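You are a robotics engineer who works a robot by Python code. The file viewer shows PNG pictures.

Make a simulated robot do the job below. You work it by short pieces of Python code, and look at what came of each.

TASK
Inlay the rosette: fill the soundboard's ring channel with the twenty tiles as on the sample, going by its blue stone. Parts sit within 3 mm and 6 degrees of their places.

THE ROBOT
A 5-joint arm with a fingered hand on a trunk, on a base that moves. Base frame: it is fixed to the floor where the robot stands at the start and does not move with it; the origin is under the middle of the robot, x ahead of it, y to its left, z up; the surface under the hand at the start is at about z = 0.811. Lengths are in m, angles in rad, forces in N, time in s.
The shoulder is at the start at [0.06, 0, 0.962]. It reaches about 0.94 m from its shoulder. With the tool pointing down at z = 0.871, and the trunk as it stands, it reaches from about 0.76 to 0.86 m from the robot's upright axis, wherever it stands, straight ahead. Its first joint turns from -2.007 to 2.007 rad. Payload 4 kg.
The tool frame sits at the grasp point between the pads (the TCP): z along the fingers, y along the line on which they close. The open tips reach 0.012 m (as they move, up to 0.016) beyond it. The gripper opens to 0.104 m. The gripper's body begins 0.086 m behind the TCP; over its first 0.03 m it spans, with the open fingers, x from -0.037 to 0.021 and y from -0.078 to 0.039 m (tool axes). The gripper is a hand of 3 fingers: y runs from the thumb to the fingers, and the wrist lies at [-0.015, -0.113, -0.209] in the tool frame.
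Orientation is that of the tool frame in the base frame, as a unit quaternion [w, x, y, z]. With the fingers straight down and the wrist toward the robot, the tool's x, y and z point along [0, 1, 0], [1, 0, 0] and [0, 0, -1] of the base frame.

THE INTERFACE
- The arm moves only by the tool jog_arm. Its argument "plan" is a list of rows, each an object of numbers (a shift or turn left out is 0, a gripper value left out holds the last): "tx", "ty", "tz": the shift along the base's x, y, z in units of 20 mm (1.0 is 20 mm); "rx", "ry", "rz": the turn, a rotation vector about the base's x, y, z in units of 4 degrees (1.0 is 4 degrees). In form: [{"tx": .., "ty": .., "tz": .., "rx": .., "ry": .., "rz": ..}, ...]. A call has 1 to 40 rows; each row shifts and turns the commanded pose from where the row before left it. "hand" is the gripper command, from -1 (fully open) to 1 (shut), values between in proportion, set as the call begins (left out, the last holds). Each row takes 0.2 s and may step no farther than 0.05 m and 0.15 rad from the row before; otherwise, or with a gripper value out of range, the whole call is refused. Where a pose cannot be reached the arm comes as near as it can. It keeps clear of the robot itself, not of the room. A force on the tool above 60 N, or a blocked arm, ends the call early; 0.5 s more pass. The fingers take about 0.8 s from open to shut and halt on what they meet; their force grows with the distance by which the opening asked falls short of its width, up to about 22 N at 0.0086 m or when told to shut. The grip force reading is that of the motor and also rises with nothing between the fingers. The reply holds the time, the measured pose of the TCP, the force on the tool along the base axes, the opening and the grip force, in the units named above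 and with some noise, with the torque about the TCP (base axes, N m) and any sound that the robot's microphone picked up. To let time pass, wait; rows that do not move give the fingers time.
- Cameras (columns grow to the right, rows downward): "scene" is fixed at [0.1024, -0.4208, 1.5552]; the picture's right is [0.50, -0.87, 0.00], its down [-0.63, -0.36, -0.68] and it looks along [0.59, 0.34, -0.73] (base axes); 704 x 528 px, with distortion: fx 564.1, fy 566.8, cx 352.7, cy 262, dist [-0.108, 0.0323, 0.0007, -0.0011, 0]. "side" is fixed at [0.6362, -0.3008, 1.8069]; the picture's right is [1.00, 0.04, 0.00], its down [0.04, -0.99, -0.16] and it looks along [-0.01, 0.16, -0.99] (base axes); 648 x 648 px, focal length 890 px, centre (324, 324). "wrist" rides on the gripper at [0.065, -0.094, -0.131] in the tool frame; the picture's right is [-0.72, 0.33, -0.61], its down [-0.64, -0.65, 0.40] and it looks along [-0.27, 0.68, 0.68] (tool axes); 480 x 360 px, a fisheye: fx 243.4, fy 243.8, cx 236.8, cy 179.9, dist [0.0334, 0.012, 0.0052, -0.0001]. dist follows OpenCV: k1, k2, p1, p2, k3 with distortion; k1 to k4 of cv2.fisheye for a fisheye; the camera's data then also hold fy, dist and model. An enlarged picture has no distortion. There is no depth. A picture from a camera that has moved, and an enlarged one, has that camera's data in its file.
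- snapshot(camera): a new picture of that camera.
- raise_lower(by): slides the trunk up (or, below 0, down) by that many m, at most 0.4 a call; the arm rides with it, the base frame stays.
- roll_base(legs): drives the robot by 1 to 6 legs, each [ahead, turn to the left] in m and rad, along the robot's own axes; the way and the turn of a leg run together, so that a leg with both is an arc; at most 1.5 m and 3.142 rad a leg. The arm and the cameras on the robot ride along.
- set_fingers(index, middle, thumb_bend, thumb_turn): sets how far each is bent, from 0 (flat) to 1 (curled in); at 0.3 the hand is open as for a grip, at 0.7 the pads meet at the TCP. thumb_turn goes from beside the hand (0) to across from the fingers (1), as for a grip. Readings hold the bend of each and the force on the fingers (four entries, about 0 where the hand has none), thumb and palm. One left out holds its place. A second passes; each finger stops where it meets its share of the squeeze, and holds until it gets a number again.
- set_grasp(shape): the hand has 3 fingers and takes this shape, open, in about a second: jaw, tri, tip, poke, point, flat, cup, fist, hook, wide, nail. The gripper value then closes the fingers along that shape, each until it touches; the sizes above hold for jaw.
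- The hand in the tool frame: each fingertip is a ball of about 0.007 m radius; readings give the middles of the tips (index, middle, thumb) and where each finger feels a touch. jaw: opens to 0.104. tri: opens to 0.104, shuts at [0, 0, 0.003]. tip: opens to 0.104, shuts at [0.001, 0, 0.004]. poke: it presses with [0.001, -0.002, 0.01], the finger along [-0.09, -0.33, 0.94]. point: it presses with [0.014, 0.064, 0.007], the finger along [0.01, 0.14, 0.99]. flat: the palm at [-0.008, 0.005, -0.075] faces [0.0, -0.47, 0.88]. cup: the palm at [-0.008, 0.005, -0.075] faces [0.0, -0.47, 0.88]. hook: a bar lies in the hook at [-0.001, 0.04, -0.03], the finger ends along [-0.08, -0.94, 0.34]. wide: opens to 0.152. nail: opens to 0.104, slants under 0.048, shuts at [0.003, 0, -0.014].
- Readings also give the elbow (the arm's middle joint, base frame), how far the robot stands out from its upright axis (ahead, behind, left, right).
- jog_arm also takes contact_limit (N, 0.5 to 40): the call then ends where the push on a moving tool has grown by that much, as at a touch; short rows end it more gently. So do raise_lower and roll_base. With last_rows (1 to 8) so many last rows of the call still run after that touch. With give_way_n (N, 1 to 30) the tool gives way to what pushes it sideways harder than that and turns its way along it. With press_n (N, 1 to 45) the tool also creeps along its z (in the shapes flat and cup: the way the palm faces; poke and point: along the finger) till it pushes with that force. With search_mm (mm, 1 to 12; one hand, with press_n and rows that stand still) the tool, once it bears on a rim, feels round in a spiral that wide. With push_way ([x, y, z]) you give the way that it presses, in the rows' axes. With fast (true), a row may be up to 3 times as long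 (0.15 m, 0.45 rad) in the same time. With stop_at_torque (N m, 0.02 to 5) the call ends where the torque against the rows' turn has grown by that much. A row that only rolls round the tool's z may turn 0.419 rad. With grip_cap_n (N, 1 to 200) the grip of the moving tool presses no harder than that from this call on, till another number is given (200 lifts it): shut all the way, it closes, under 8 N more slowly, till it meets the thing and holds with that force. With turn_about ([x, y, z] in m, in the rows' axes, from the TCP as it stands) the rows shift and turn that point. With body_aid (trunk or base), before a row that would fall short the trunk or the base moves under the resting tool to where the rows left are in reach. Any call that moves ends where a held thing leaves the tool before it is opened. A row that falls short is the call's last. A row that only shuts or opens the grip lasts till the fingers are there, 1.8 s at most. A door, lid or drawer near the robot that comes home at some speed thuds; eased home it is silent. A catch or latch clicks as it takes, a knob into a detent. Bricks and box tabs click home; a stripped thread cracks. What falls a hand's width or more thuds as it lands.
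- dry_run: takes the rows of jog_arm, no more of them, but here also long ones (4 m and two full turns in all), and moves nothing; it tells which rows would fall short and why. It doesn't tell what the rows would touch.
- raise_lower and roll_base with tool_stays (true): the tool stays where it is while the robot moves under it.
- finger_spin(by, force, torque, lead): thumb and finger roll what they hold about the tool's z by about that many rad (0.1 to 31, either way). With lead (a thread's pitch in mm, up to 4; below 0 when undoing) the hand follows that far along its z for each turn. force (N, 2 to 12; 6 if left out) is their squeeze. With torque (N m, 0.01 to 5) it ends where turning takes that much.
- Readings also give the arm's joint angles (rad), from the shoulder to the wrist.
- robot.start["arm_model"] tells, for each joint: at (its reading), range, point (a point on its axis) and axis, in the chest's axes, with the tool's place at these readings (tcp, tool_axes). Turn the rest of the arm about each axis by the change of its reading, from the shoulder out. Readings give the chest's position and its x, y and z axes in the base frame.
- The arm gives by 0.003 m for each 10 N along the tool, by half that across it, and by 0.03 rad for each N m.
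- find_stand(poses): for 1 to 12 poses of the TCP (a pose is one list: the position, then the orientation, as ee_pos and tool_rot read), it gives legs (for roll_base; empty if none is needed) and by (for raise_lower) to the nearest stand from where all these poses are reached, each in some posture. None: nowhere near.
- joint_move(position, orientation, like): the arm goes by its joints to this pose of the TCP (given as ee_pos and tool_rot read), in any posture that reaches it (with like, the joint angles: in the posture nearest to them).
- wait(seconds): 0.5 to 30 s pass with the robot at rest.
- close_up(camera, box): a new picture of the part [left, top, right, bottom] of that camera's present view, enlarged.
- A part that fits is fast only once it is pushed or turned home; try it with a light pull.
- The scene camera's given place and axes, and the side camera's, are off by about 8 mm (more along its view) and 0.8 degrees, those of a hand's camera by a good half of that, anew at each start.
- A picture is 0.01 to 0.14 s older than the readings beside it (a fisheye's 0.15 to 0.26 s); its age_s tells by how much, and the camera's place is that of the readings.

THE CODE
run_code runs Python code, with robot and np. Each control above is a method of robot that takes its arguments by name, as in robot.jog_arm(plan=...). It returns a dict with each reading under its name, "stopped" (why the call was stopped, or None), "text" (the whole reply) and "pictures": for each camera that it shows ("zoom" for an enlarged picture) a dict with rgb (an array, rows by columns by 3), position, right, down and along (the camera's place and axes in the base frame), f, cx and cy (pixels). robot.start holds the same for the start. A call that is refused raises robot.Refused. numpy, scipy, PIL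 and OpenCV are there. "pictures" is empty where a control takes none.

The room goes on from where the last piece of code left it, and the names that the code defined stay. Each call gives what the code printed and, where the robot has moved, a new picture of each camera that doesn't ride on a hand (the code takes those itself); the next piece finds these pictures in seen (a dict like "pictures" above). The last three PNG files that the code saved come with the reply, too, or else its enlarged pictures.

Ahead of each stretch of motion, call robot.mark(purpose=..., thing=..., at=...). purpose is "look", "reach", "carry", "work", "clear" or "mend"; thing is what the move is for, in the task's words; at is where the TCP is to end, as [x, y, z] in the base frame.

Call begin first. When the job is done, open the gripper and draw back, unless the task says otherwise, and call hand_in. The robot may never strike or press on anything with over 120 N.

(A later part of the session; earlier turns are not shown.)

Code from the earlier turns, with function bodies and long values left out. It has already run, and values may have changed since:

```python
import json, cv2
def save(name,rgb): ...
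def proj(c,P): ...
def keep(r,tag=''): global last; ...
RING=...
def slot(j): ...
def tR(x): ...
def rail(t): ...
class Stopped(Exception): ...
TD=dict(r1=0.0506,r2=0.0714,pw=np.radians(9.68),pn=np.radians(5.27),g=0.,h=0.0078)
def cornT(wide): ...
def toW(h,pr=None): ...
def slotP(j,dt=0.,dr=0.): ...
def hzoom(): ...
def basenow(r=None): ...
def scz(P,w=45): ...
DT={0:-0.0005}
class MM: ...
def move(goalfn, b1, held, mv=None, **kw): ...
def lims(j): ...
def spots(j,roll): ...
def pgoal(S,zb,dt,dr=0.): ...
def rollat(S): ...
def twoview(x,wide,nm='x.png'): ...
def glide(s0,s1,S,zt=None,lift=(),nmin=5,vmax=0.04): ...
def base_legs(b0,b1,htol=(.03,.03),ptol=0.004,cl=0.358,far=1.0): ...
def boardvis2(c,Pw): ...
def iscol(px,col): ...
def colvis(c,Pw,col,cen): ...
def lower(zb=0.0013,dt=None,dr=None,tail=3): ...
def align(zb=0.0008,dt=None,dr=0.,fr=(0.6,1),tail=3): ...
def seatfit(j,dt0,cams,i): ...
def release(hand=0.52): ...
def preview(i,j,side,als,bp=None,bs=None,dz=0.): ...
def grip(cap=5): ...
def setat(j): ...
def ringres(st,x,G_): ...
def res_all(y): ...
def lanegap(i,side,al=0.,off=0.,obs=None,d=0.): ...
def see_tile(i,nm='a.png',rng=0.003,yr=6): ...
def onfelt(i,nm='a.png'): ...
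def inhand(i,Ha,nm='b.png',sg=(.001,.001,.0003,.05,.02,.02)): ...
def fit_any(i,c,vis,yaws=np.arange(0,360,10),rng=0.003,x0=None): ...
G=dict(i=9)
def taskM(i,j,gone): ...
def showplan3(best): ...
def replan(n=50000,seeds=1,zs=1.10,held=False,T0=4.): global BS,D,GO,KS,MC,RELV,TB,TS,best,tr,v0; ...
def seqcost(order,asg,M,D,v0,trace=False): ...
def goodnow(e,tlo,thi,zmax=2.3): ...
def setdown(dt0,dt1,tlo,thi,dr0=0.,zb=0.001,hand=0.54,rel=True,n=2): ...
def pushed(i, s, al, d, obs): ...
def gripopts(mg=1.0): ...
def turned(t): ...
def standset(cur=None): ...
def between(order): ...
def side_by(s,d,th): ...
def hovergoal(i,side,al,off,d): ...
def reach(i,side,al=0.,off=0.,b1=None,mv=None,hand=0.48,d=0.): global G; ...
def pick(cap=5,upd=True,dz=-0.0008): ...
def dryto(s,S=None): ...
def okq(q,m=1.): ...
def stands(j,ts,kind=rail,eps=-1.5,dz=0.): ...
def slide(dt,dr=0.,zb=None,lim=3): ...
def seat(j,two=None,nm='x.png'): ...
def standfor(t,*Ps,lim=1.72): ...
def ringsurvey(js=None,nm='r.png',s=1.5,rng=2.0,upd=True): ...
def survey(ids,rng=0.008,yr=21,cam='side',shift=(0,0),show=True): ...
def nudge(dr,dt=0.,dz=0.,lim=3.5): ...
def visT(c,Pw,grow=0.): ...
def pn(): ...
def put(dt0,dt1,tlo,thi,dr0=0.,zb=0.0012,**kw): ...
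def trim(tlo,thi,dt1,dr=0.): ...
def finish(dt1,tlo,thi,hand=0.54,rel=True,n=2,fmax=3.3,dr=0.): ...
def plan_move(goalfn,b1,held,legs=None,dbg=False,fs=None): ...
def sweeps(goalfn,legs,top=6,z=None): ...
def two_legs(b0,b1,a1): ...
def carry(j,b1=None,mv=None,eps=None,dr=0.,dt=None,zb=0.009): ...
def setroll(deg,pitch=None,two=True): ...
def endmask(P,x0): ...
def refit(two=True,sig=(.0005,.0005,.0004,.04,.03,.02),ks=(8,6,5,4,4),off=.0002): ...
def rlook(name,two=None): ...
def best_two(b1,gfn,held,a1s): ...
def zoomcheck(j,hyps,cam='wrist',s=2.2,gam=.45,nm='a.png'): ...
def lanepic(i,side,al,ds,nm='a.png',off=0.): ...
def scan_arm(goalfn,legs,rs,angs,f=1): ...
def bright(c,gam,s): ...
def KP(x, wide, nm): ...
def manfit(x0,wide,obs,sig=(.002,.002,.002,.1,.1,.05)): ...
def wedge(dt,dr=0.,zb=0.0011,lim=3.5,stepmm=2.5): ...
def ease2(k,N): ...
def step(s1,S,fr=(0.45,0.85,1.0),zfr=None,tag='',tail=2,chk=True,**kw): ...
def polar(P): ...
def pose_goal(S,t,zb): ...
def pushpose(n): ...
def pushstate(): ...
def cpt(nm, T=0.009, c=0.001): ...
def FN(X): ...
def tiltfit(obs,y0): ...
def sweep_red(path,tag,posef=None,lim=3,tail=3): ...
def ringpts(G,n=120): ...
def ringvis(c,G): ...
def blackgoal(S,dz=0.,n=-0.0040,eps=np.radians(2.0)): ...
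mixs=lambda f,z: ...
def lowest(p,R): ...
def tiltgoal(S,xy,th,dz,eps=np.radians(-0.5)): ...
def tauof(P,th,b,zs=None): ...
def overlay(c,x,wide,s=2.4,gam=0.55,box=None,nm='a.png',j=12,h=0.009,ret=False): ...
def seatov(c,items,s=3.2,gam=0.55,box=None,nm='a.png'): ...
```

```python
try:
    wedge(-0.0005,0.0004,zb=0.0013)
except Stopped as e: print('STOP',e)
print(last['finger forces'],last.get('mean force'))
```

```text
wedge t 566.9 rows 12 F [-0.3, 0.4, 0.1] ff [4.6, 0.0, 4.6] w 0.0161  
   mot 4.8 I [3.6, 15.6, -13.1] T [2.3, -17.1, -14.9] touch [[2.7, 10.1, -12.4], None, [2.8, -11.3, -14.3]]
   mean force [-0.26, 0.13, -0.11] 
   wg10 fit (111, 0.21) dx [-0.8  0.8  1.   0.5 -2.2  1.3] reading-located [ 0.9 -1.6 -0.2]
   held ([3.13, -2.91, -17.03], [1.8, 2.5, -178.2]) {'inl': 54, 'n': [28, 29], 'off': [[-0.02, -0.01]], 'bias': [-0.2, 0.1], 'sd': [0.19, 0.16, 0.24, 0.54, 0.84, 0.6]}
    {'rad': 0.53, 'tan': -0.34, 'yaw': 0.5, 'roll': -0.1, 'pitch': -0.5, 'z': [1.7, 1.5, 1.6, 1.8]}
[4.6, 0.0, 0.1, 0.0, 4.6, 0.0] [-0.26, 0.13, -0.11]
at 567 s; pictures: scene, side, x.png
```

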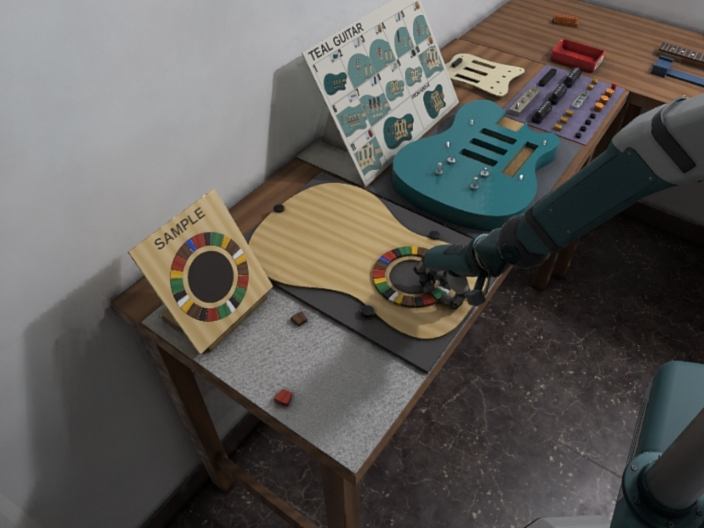

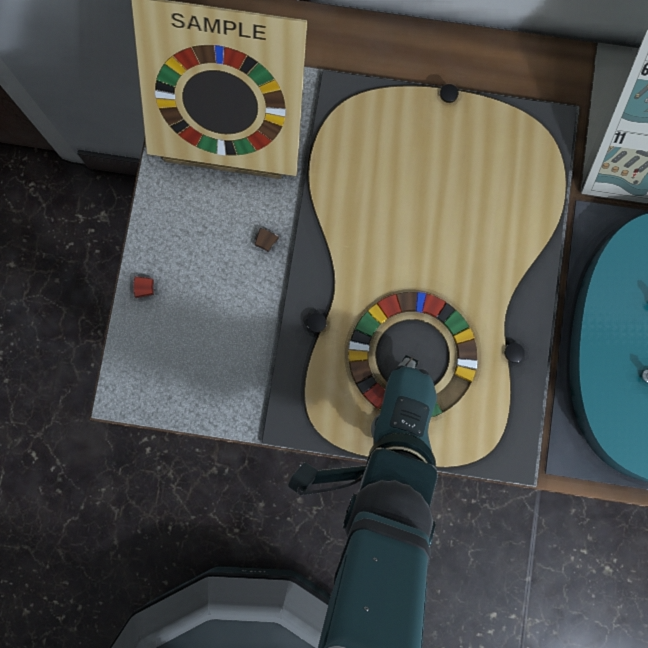

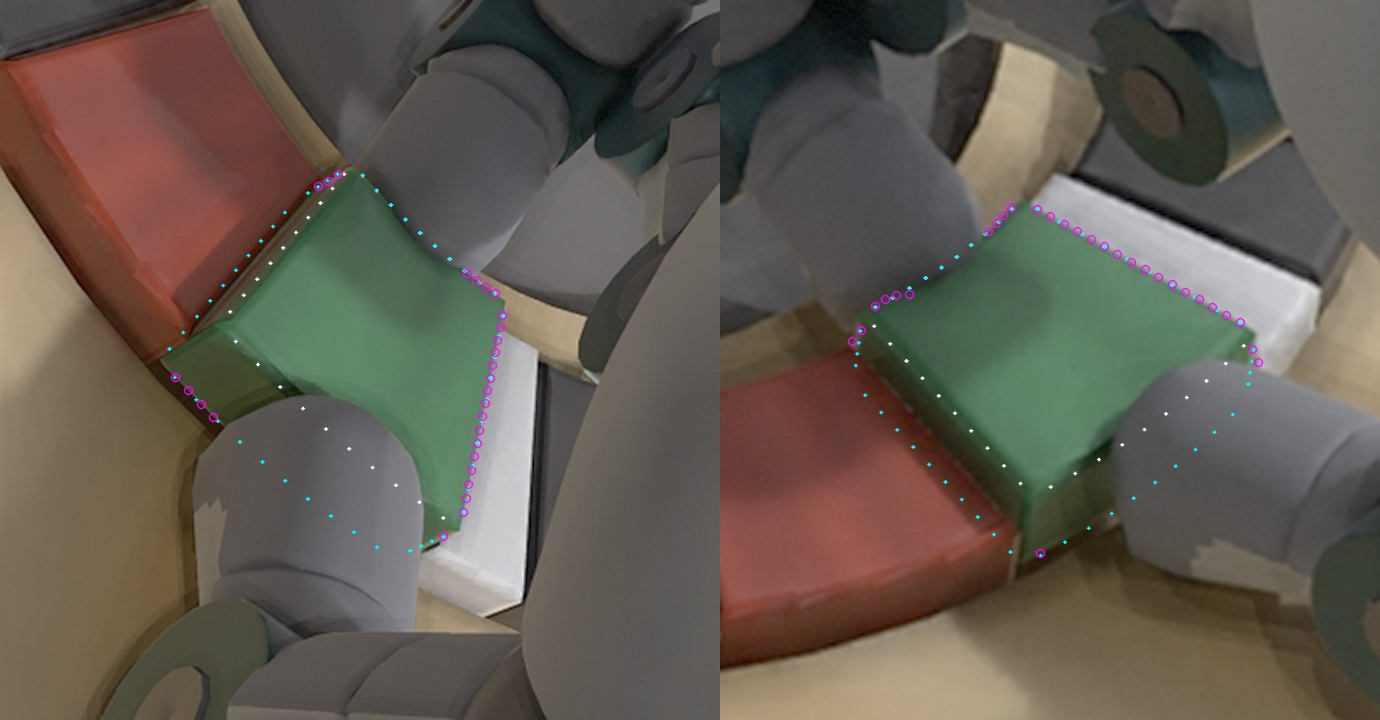

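```python
DT[11]=0.0003
try:
    align(zb=0.0012,dt=-0.0003,dr=0.00005,fr=(.5,1))
except Stopped as e: print('STOP',e)
print(last['finger forces'],last.get('mean force'))
```

```text
step [ 0.21  0.38 -0.38] [-0.56  0.36]
align t 568.0 rows 5 F [-2.2, -0.5, -0.5] ff [4.6, 0.0, 4.8] w 0.0161  
   mot 5.4 I [3.6, 15.6, -13.1] T [2.3, -17.1, -14.9] touch [[3.2, 9.5, -12.5], None, [2.2, -10.6, -14.2]]
   mean force [-1.33, 0.13, -0.01]
   al10 fit (112, 0.25) dx [ 0.1  0.9 -0.4 -0.6 -2.1  0. ] reading-located [ 0.9 -1.7 -0.2]
   held ([3.24, -2.94, -17.01], [0.1, 2.6, -179.1]) {'inl': 54, 'n': [29, 28], 'off': [[0.01, -0.13]], 'bias': [-0.2, -0.0], 'sd': [0.19, 0.17, 0.24, 0.55, 0.88, 0.59]}
    {'rad': 0.83, 'tan': -0.37, 'yaw': 0.9, 'roll': -1.6, 'pitch': -0.2, 'z': [1.1, 1.1, 1.6, 1.7]}
[4.6, 0.0, 0.0, 0.0, 4.8, 0.0] [-1.33, 0.13, -0.01]
at 568 s; pictures: scene, side, x.png
```

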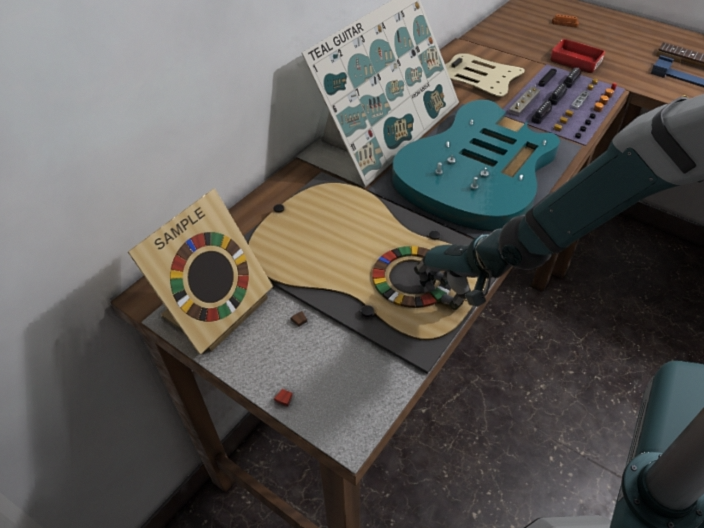

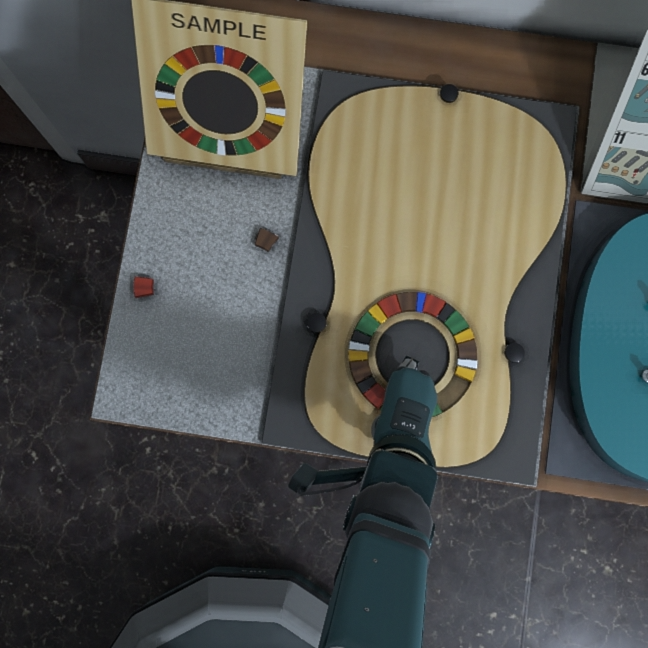

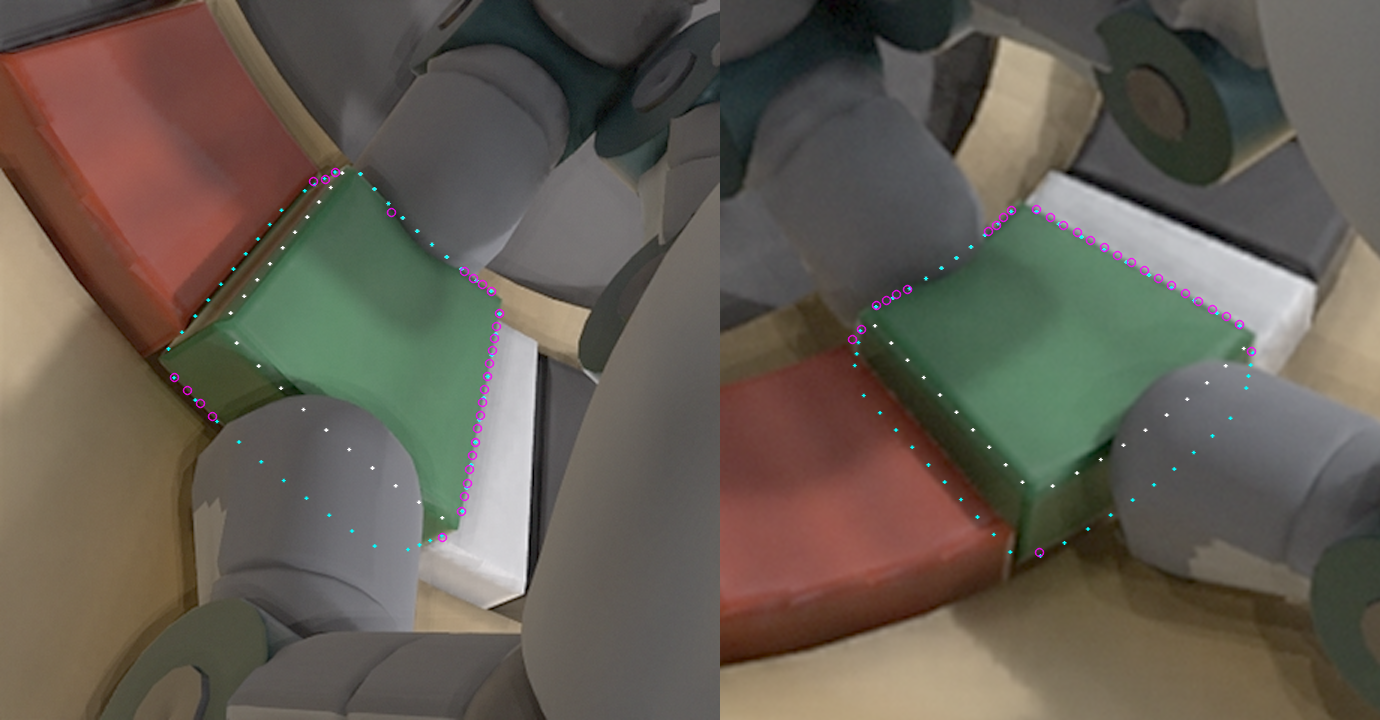

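```python
try:
    align(zb=0.0012,dt=-0.0011,dr=0.0001,fr=(.4,.75,1))
except Stopped as e: print('STOP',e)
print(last['finger forces'],last.get('mean force'))
```

```text
step [-0.35  0.85  0.33] [-1.97  0.1 ]
align t 569.3 rows 6 F [-1.2, 0.1, -0.7] ff [4.7, 0.0, 5.3] w 0.0161  
   mot 5.0 I [3.6, 15.6, -13.1] T [2.3, -17.1, -14.9] touch [[2.1, 10.8, -12.2], None, [3.6, -11.3, -14.3]]
   mean force [-1.14, 0.24, -0.05]
   al10 fit (115, 0.21) dx [-1.   1.1 -0.1 -0.3 -1.6  0.8] reading-located [ 0.2 -2.  -0.6]
   held ([3.61, -2.94, -16.96], [0.6, 3.9, -178.4]) {'inl': 54, 'n': [27, 28], 'off': [[0.01, 0.14]], 'bias': [-0.3, 0.9], 'sd': [0.19, 0.18, 0.24, 0.61, 1.02, 0.65]}
    {'rad': -0.5, 'tan': -0.83, 'yaw': -1.0, 'roll': -2.7, 'pitch': -0.6, 'z': [1.0, 1.0, 1.8, 2.2]}
[4.7, 0.0, 0.0, 0.0, 5.3, 0.0] [-1.14, 0.24, -0.05]
at 569 s; pictures: scene, side, x.png
```

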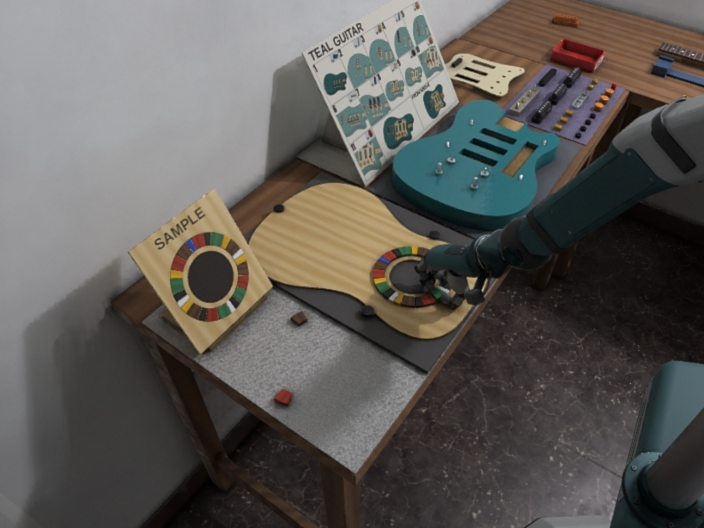

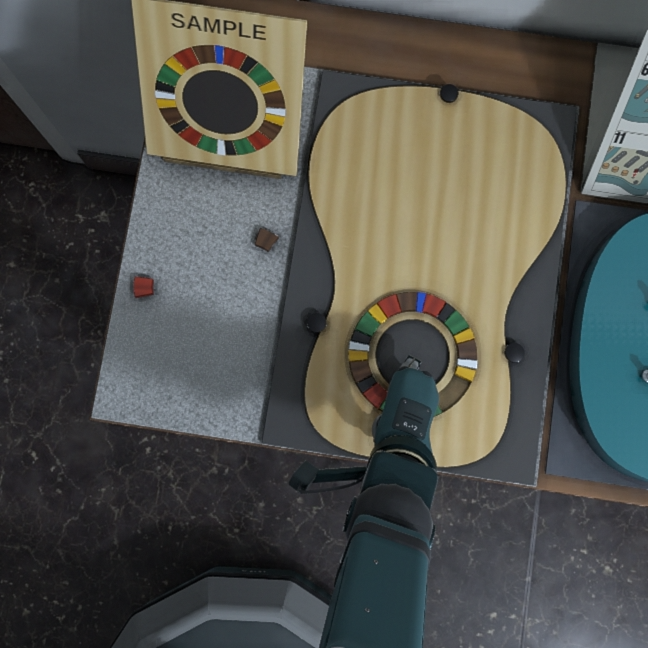

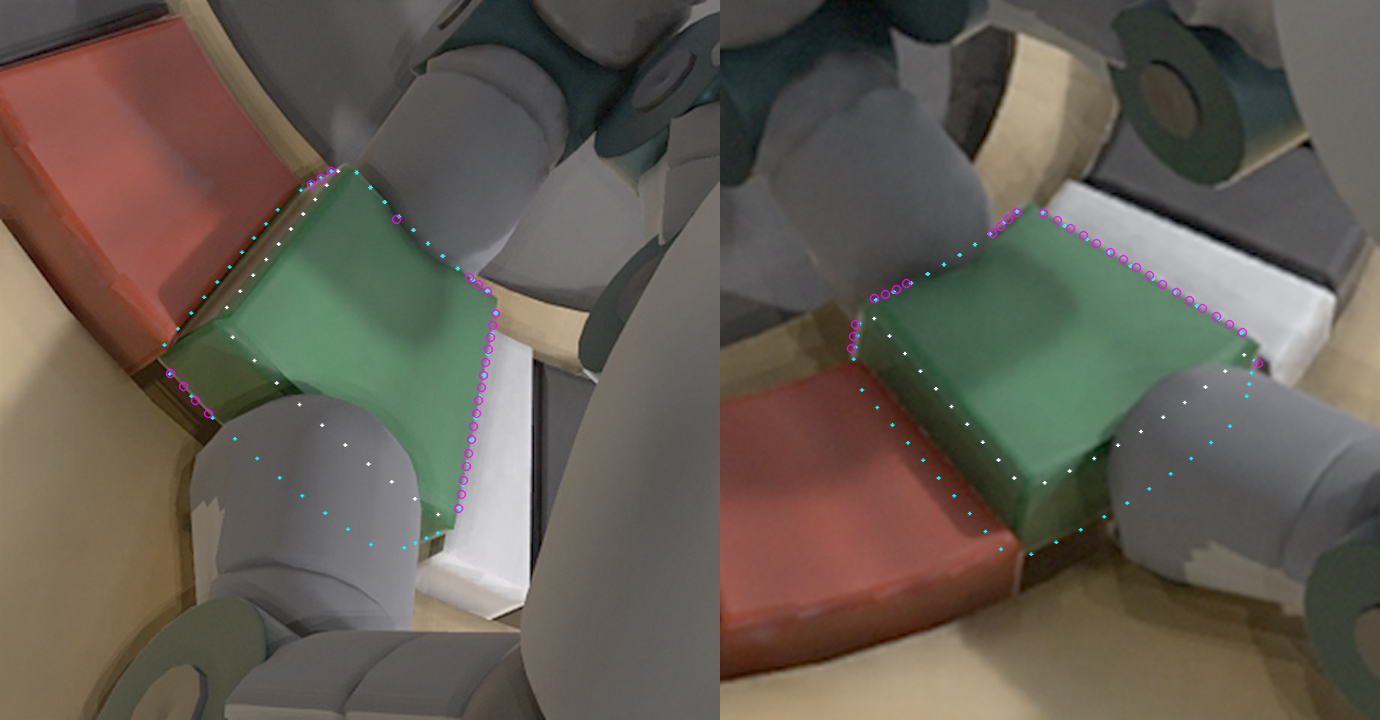

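```python
x=toW(G['H'])
def stoneov(c,k,s,gam,box,x=None,wide=True):
    im=cv2.resize((255*np.clip(c['rgb']/255.,0,1)**gam).astype(np.uint8),None,fx=s,fy=s,interpolation=cv2.INTER_CUBIC)
    a=RING['a']-k*np.pi/2
    for da in (-RING['ps'],RING['ps']):
        for r in np.linspace(RING['ri'],RING['ro'],12):
            u=proj(c,np.array([[RING['x']+r*np.cos(a+da),RING['y']+r*np.sin(a+da),RING['z']+RING['hs']]]))[0]; cv2.circle(im,(int((u[0]+.5)*s),int((u[1]+.5)*s)),2,(255,0,0),-1)
        for r in (RING['ri'],RING['ro']):
            u=proj(c,np.array([[RING['x']+r*np.cos(a+da),RING['y']+r*np.sin(a+da),RING['z']]]))[0]; cv2.circle(im,(int((u[0]+.5)*s),int((u[1]+.5)*s)),3,(0,0,255),1)
    if x is not None:
        K=cornT(wide); R=tR(x)
        for dz,col in ((0,(255,255,255)),(-TD['h'],(0,255,255))):
            Kk=K.copy(); Kk[:,2]=dz
            for u in proj(c,x[:3]+Kk@R.T): cv2.circle(im,(int((u[0]+.5)*s),int((u[1]+.5)*s)),3,col,1)
    return im[int(box[1]*s):int(box[3]*s),int(box[0]*s):int(box[2]*s)]
c1=hzoom(); c2=scz(x[:3])
print(c1['rgb'].shape,c2['rgb'].shape)
save('a.png',stoneov(c1,2,3,0.7,(90,90,420,430),x))
h=c2['rgb'].shape[0]; w=c2['rgb'].shape[1]
save('b.png',stoneov(c2,2,1000/w,0.7,(0,0,w,h),x))
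print(last['wrist_torque'],last['finger forces'],last['fingertips'])
```

```text
(480, 480, 3) (525, 704, 3)
[-0.03, -0.03, 0.05] [4.7, 0.0, 0.0, 0.0, 5.3, 0.0] [[0.0036, 0.0156, -0.0131], [-0.0094, -0.0031, -0.0573], [0.0023, -0.0171, -0.0149]]
at 569 s; pictures: a.png, b.png
```

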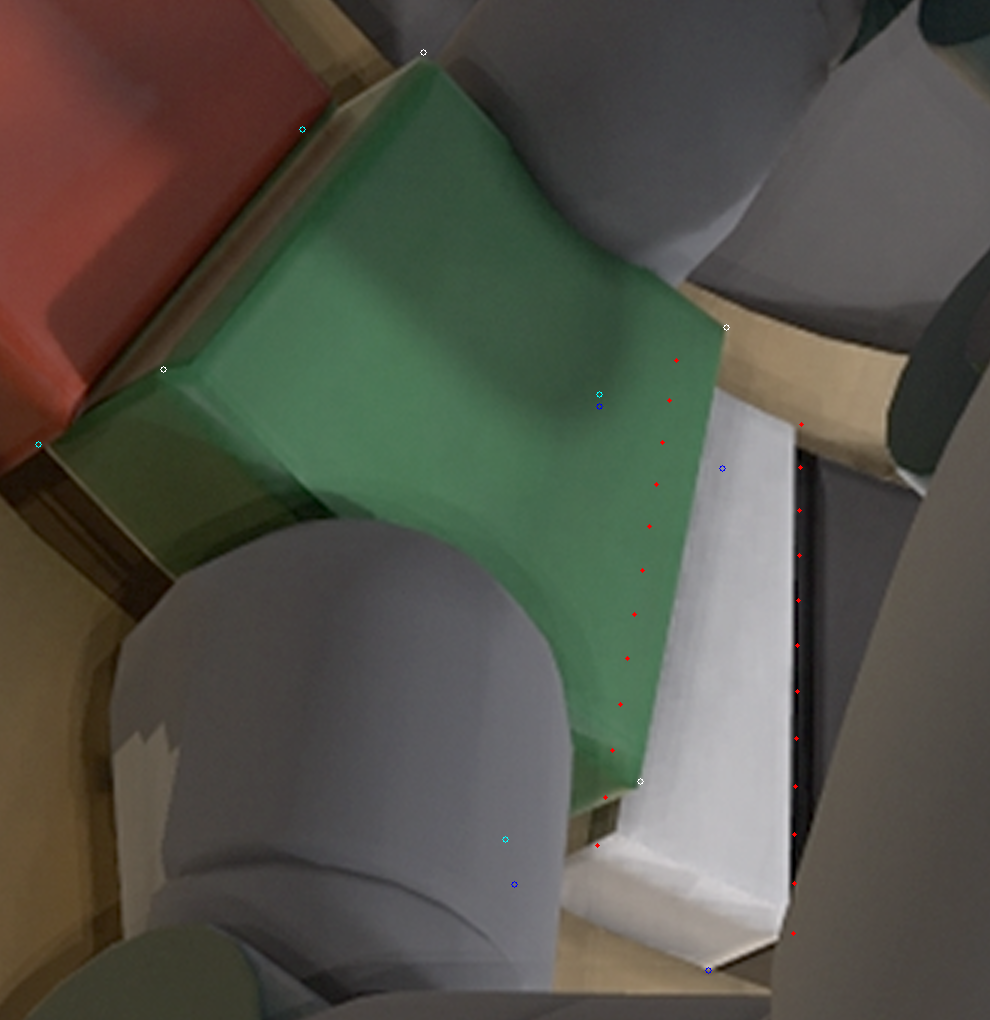

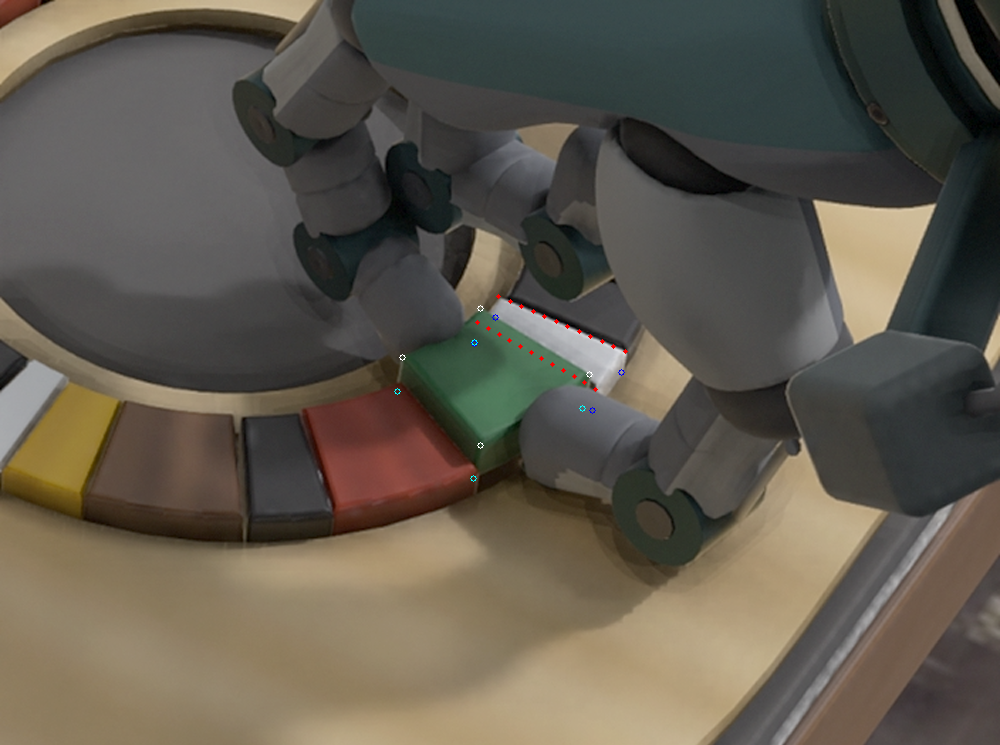

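```python
try:
    align(zb=0.0012,dt=-0.0013,dr=-0.00015,fr=(.5,1))
except Stopped as e: print('STOP',e)
print(last['finger forces'],last.get('mean force'))
```

```text
step [-0.6  -0.08  0.22] [ 0.62 -0.53]
align t 570.4 rows 5 F [0.2, 0.4, -0.7] ff [5.7, 0.0, 6.0] w 0.0163  
   mot 5.1 I [3.6, 15.6, -13.1] T [2.3, -17.1, -14.9] touch [[2.1, 9.7, -11.0], None, [2.2, -11.3, -12.3]]
   mean force [0.45, -0.13, 0.25]
   al10 fit (115, 0.19) dx [-0.1  1.1 -0.2  0.1 -1.4 -0.1] reading-located [ 0.  -1.3  0.3]
   held ([3.15, -2.47, -17.08], [1.8, 5.8, -179.0]) {'inl': 57, 'n': [28, 30], 'off': [[-0.04, -0.06]], 'bias': [-0.2, 0.2], 'sd': [0.19, 0.16, 0.24, 0.53, 0.77, 0.59]}
    {'rad': -0.27, 'tan': -0.87, 'yaw': 0.2, 'roll': -1.5, 'pitch': -2.5, 'z': [2.2, 1.4, 1.9, 2.9]}
[5.7, 0.0, 0.1, 0.0, 6.0, 0.1] [0.45, -0.13, 0.25]
at 570 s; pictures: scene, side, x.png
```

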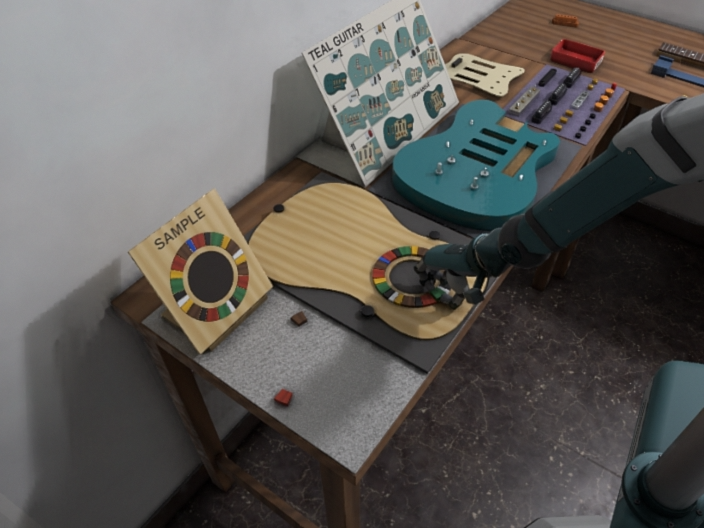

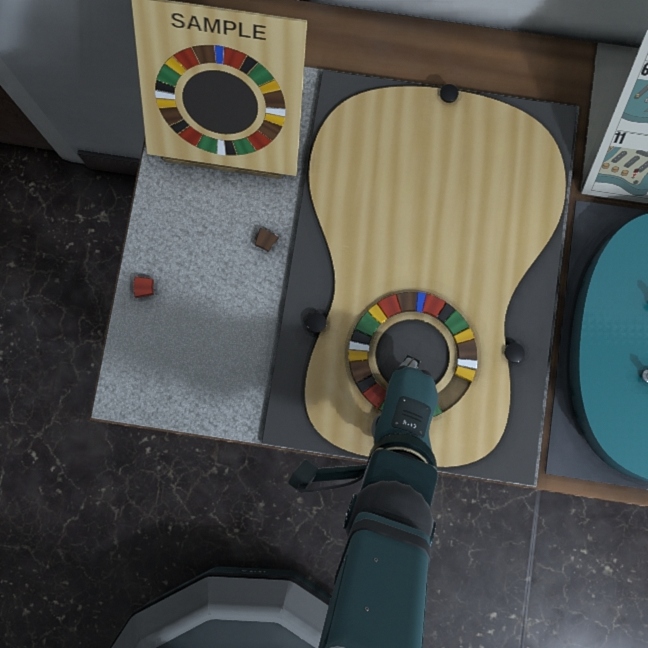

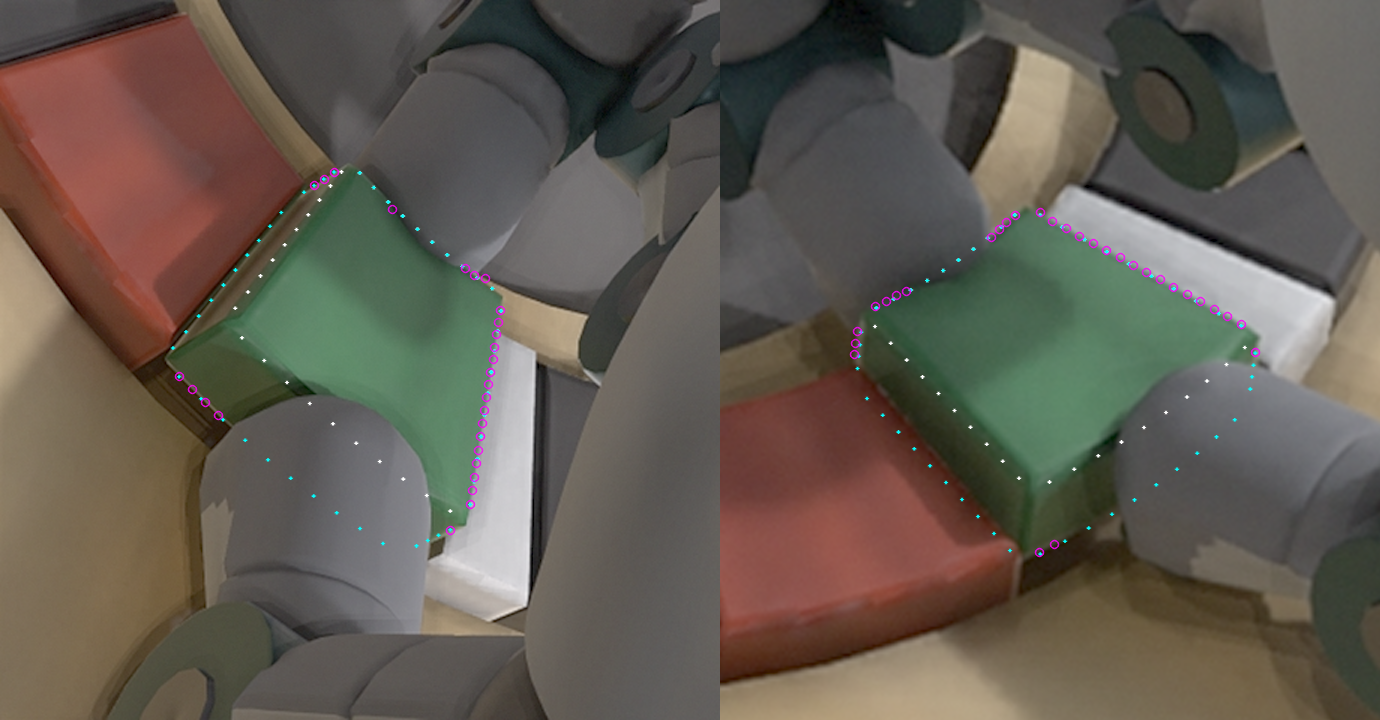

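```python
c2=scz(np.r_[slot(12)[:2],0.822],w=32)
save('a.png',bright(c2,0.6,1.6))
```

```text
at 570 s; pictures: a.png
```

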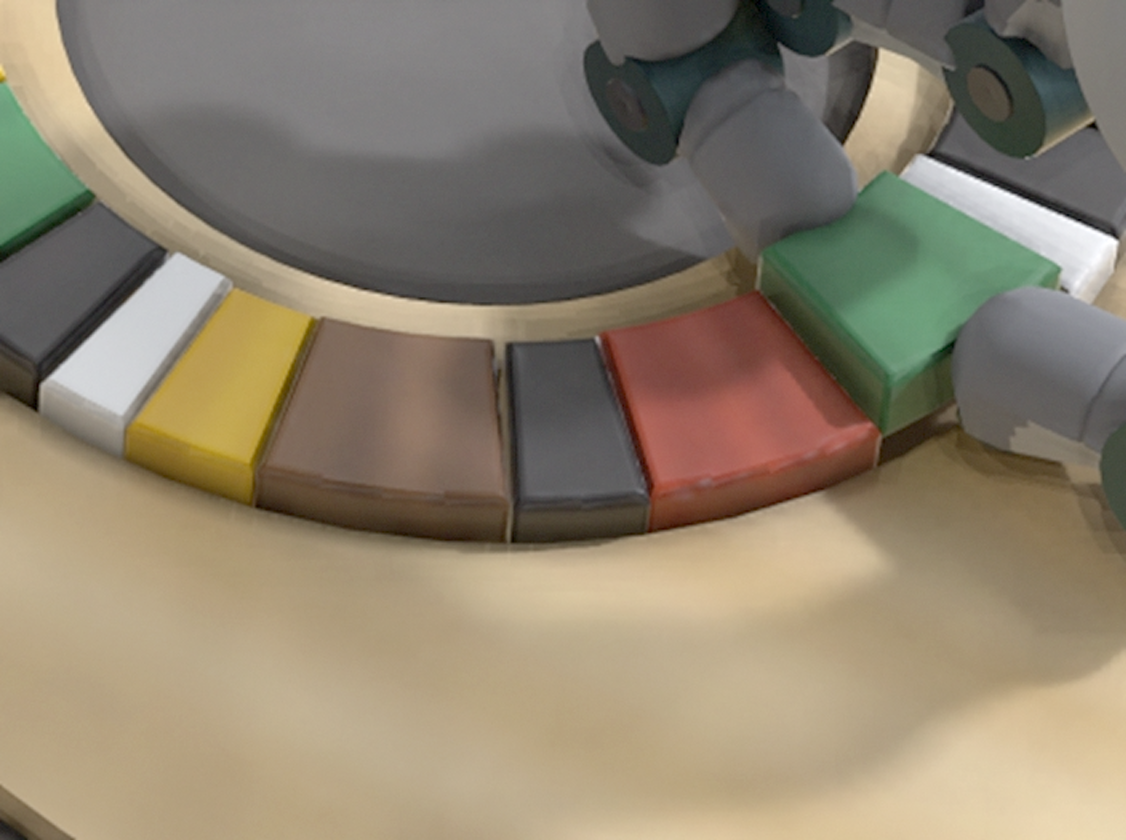

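```python
try:
    release(0.54)
except Stopped as e: print('STOP',e)
c2=scz(np.r_[slot(11)[:2],0.822],w=32)
save('a.png',bright(c2,0.6,1.6))
```

```text
open t 571.7 rows 3 F [0.2, 0.5, -0.3] ff [0.0, 0.0, 0.0] w 0.0242  
   mot 0.1 I [2.1, 19.8, -13.1] T [2.1, -20.1, -14.4] touch -
   open10 fit (117, 0.21) dx [-0.3  1.  -0.2  0.1 -1.4 -0.2] reading-located [ 0.  -1.3  0.3]
   seated? {'rad': 2.25, 'tan': -1.45, 'yaw': 0.2, 'roll': -0.7, 'pitch': -1.3, 'z': [0.1, -0.3, -0.1, 0.4]} {'inl': 59, 'n': [27, 32], 'off': [[0.25, -0.24]], 'bias': [-1.4, 1.6], 'sd': [0.34, 0.39, 0.51, 0.8, 1.04, 1.3]}
at 572 s; pictures: scene, side, x.png, a.png
```

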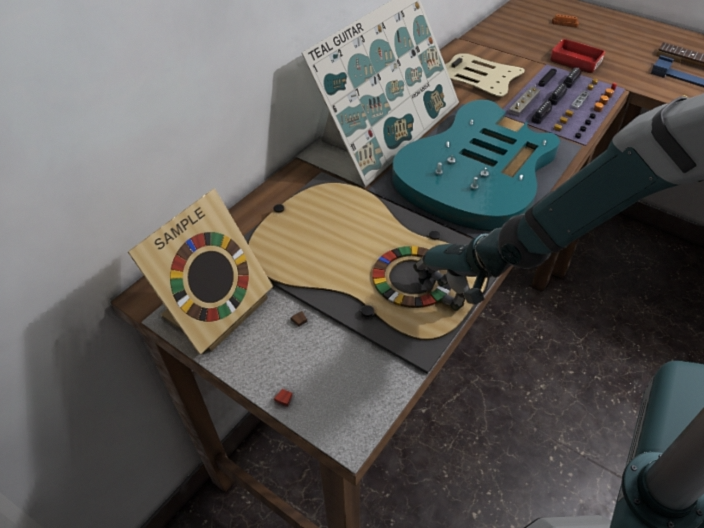

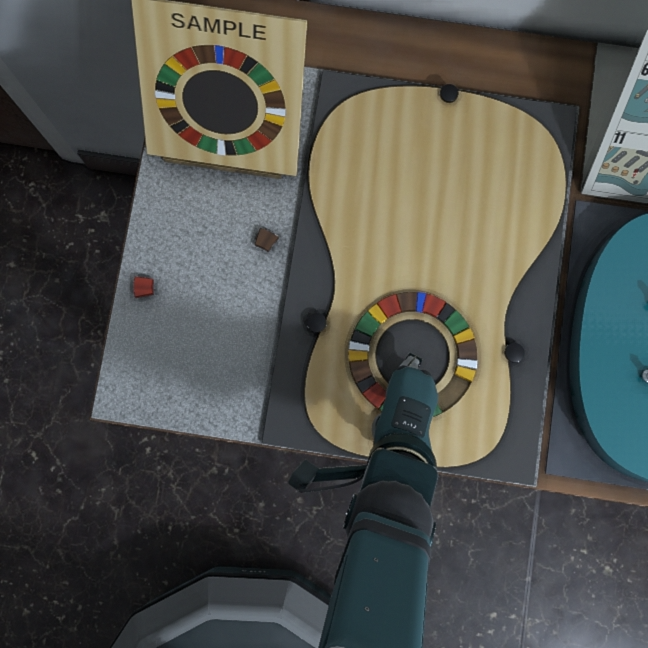

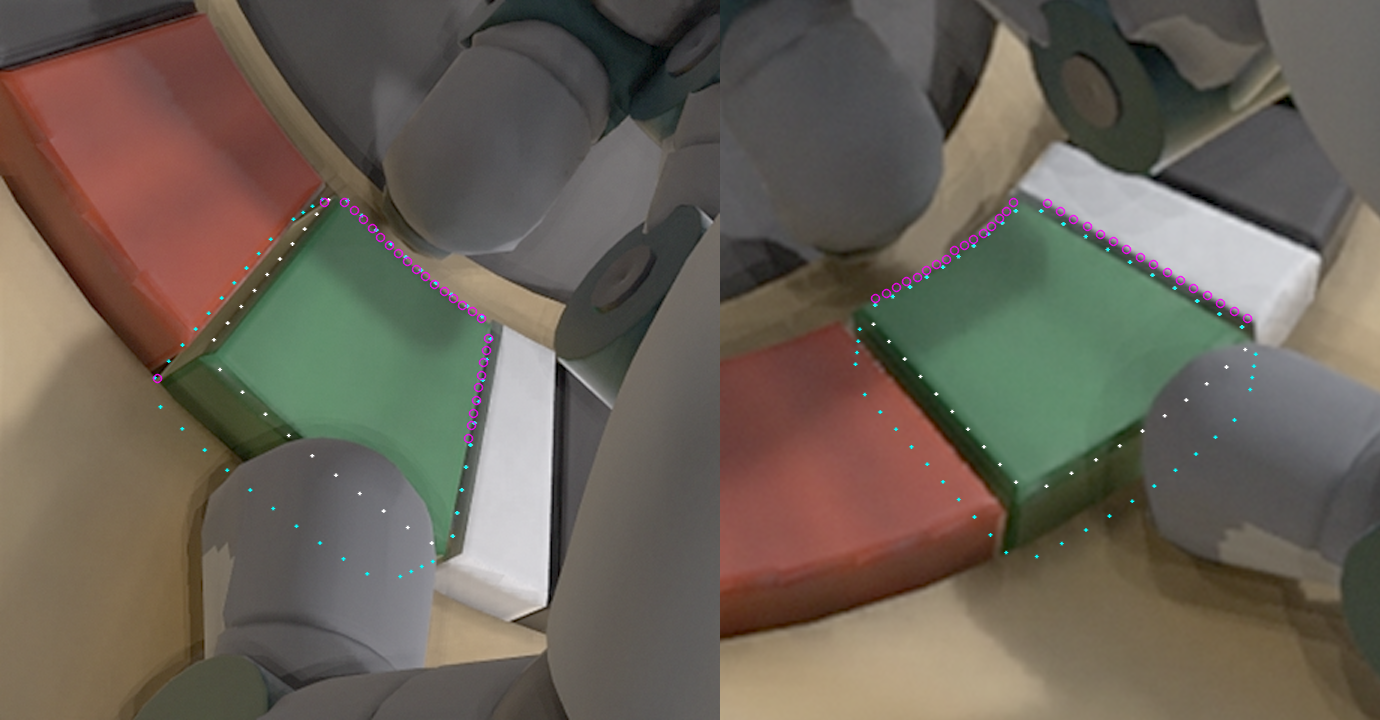

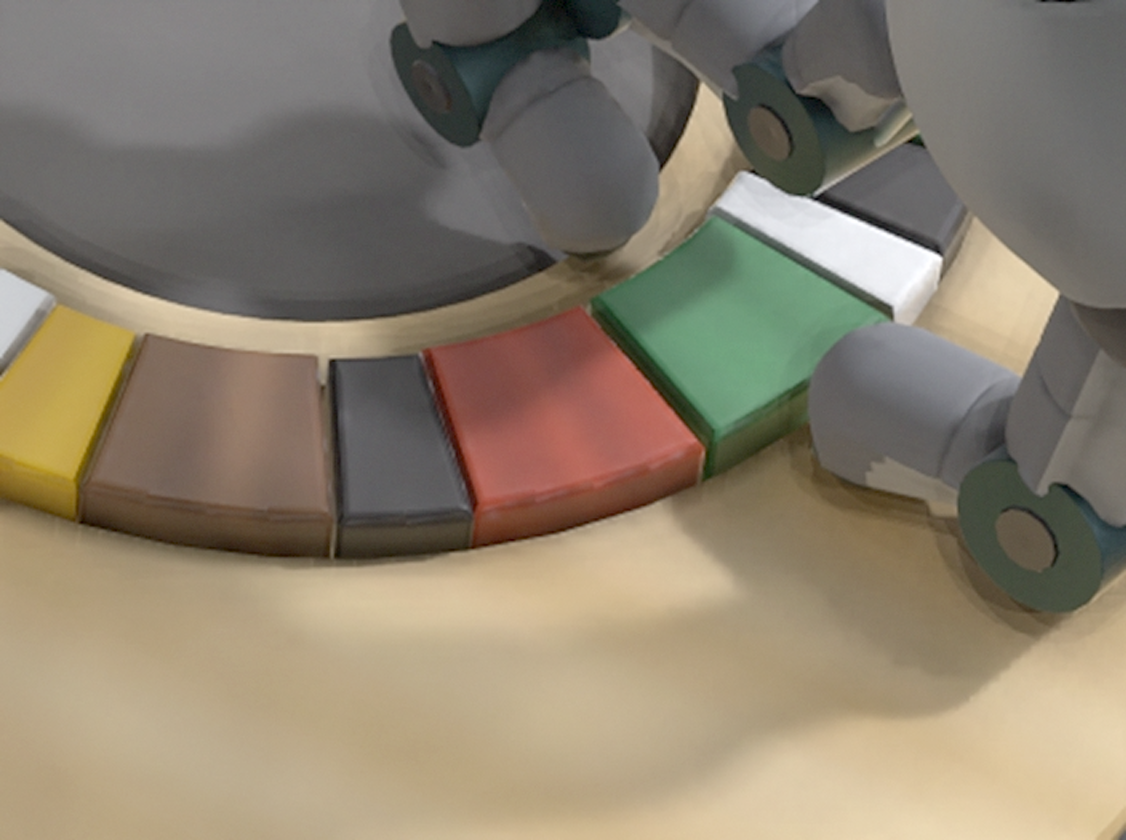

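```python
DT[10]=-0.0008; DT[11]=-0.0002; DT[12]=0.0
c1=hzoom(); c2=scz(np.r_[slot(10)[:2],0.822],w=24)
its=[(10,-0.0008,True),(11,-0.0002,True)]
seatov(c1,its,s=2.8,gam=0.7,box=(60,100,400,440),nm='a.png')
h,w=c2['rgb'].shape[:2]
seatov(c2,its,s=1.6,gam=0.7,nm='b.png')
```

```text
at 572 s; pictures: a.png, b.png
```

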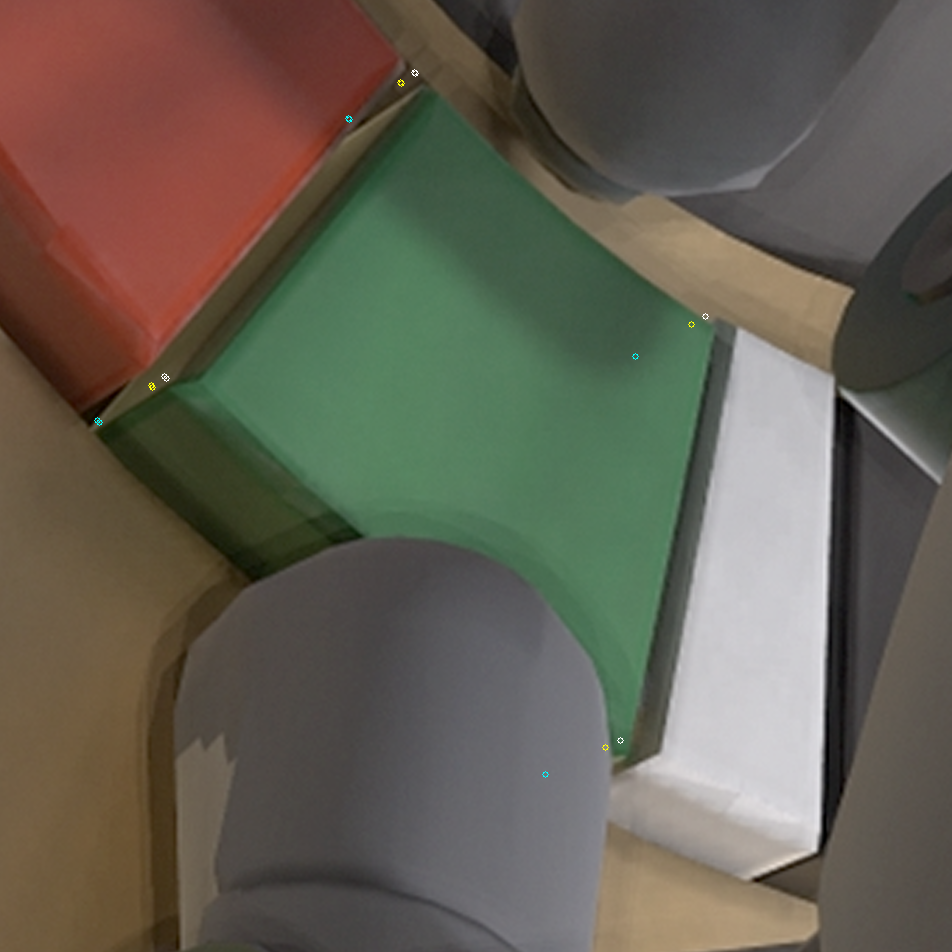

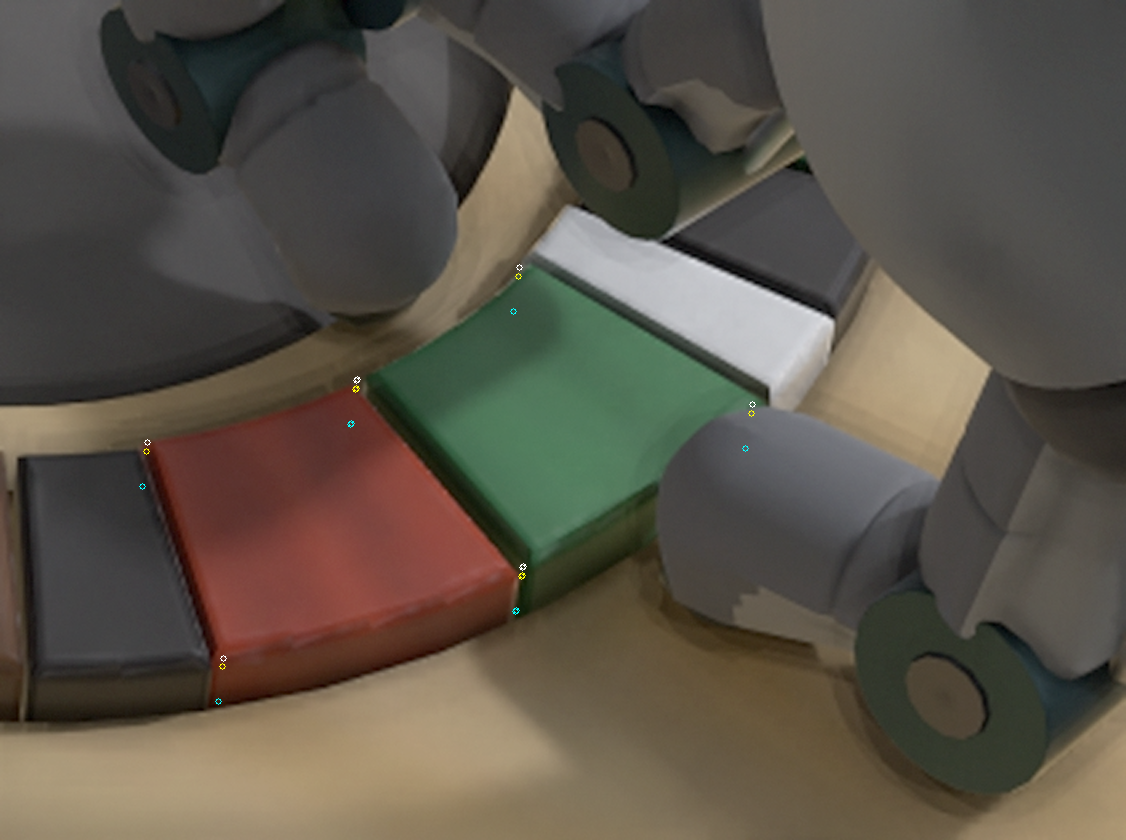

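```python
DT[10]=-0.0003
for t in (-0.71,-0.73,-0.75):
    print(t); preview(8,6,0,[8,10,12,14],basenow(),rail(t)); preview(1,7,1,[0],rail(t),turned(0.66))
for t in (0.62,0.66,0.7,0.74): print(t,end=' '); preview(1,7,1,[0],rail(-0.73),turned(t))
```

```text
-0.71
al 8 tau  12.3 ok [-1.56, 1.04, 1.27, 0.13, 0.34, 0.6] tau  13.5 ok [-1.56, 1.14, 1.03, 0.27, 0.37, 0.64] {}
al 10 tau  10.6 ok [-1.56, 1.04, 1.26, 0.15, 0.3, 0.6] tau  11.8 ok [-1.56, 1.14, 1.01, 0.29, 0.33, 0.64] {}
al 12 tau   9.0 ok [-1.57, 1.04, 1.25, 0.16, 0.25, 0.61] tau  10.1 ok [-1.56, 1.15, 1.0, 0.3, 0.28, 0.64] {}
al 14 tau   7.4 ok [-1.57, 1.05, 1.24, 0.17, 0.21, 0.61] tau   8.5 ok [-1.57, 1.15, 0.99, 0.32, 0.24, 0.65] {}
al 0 tau  -1.7 ok [-1.73, 0.5, 2.48, -0.51, -0.04, 0.3] tau  -6.6 ok [-1.62, 0.6, 2.11, -0.25, -0.18, 0.41] {}
-0.73
al 8 tau  12.3 ok [-1.56, 1.04, 1.27, 0.13, 0.34, 0.6] tau  12.2 ok [-1.54, 1.14, 1.02, 0.28, 0.34, 0.64] {}
al 10 tau  10.6 ok [-1.56, 1.04, 1.26, 0.15, 0.3, 0.6] tau  10.6 ok [-1.54, 1.14, 1.0, 0.3, 0.3, 0.64] {}
al 12 tau   9.0 ok [-1.57, 1.04, 1.25, 0.16, 0.25, 0.61] tau   8.9 ok [-1.54, 1.15, 0.99, 0.31, 0.25, 0.65] {}
al 14 tau   7.4 ok [-1.57, 1.05, 1.24, 0.17, 0.21, 0.61] tau   7.3 ok [-1.54, 1.15, 0.98, 0.33, 0.21, 0.65] {}
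al 0 tau  -3.7 ok [-1.68, 0.49, 2.49, -0.52, -0.1, 0.29] tau  -6.6 ok [-1.62, 0.6, 2.11, -0.25, -0.18, 0.41] {}
-0.75
al 8 tau  12.3 ok [-1.56, 1.04, 1.27, 0.13, 0.34, 0.6] tau  11.0 ok [-1.51, 1.14, 1.01, 0.3, 0.31, 0.64] {}
al 10 tau  10.6 ok [-1.56, 1.04, 1.26, 0.15, 0.3, 0.6] tau   9.3 ok [-1.51, 1.15, 0.99, 0.31, 0.26, 0.65] {}
al 12 tau   9.0 ok [-1.57, 1.04, 1.25, 0.16, 0.25, 0.61] tau   7.7 ok [-1.51, 1.15, 0.98, 0.32, 0.22, 0.65] {}
al 14 tau   7.4 ok [-1.57, 1.05, 1.24, 0.17, 0.21, 0.61] tau   6.2 ok [-1.52, 1.16, 0.97, 0.34, 0.18, 0.65] {}
al 0 tau  -5.7 ok [-1.64, 0.49, 2.5, -0.52, -0.16, 0.29] tau  -6.6 ok [-1.62, 0.6, 2.11, -0.25, -0.18, 0.41] {}
0.62 al 0 tau  -3.7 ok [-1.68, 0.49, 2.49, -0.52, -0.1, 0.29] tau  -9.4 ok [-1.6, 0.57, 2.19, -0.3, -0.26, 0.39] {}
0.66 al 0 tau  -3.7 ok [-1.68, 0.49, 2.49, -0.52, -0.1, 0.29] tau  -6.6 ok [-1.62, 0.6, 2.11, -0.25, -0.18, 0.41] {}
0.7 al 0 tau  -3.7 ok [-1.68, 0.49, 2.49, -0.52, -0.1, 0.29] tau  -4.1 ok [-1.64, 0.64, 2.03, -0.2, -0.11, 0.43] {}
0.74 al 0 tau  -3.7 ok [-1.68, 0.49, 2.49, -0.52, -0.1, 0.29] tau  -1.7 ok [-1.66, 0.69, 1.93, -0.15, -0.04, 0.46] {}
at 572 s; pictures: none, as the robot has not moved
```

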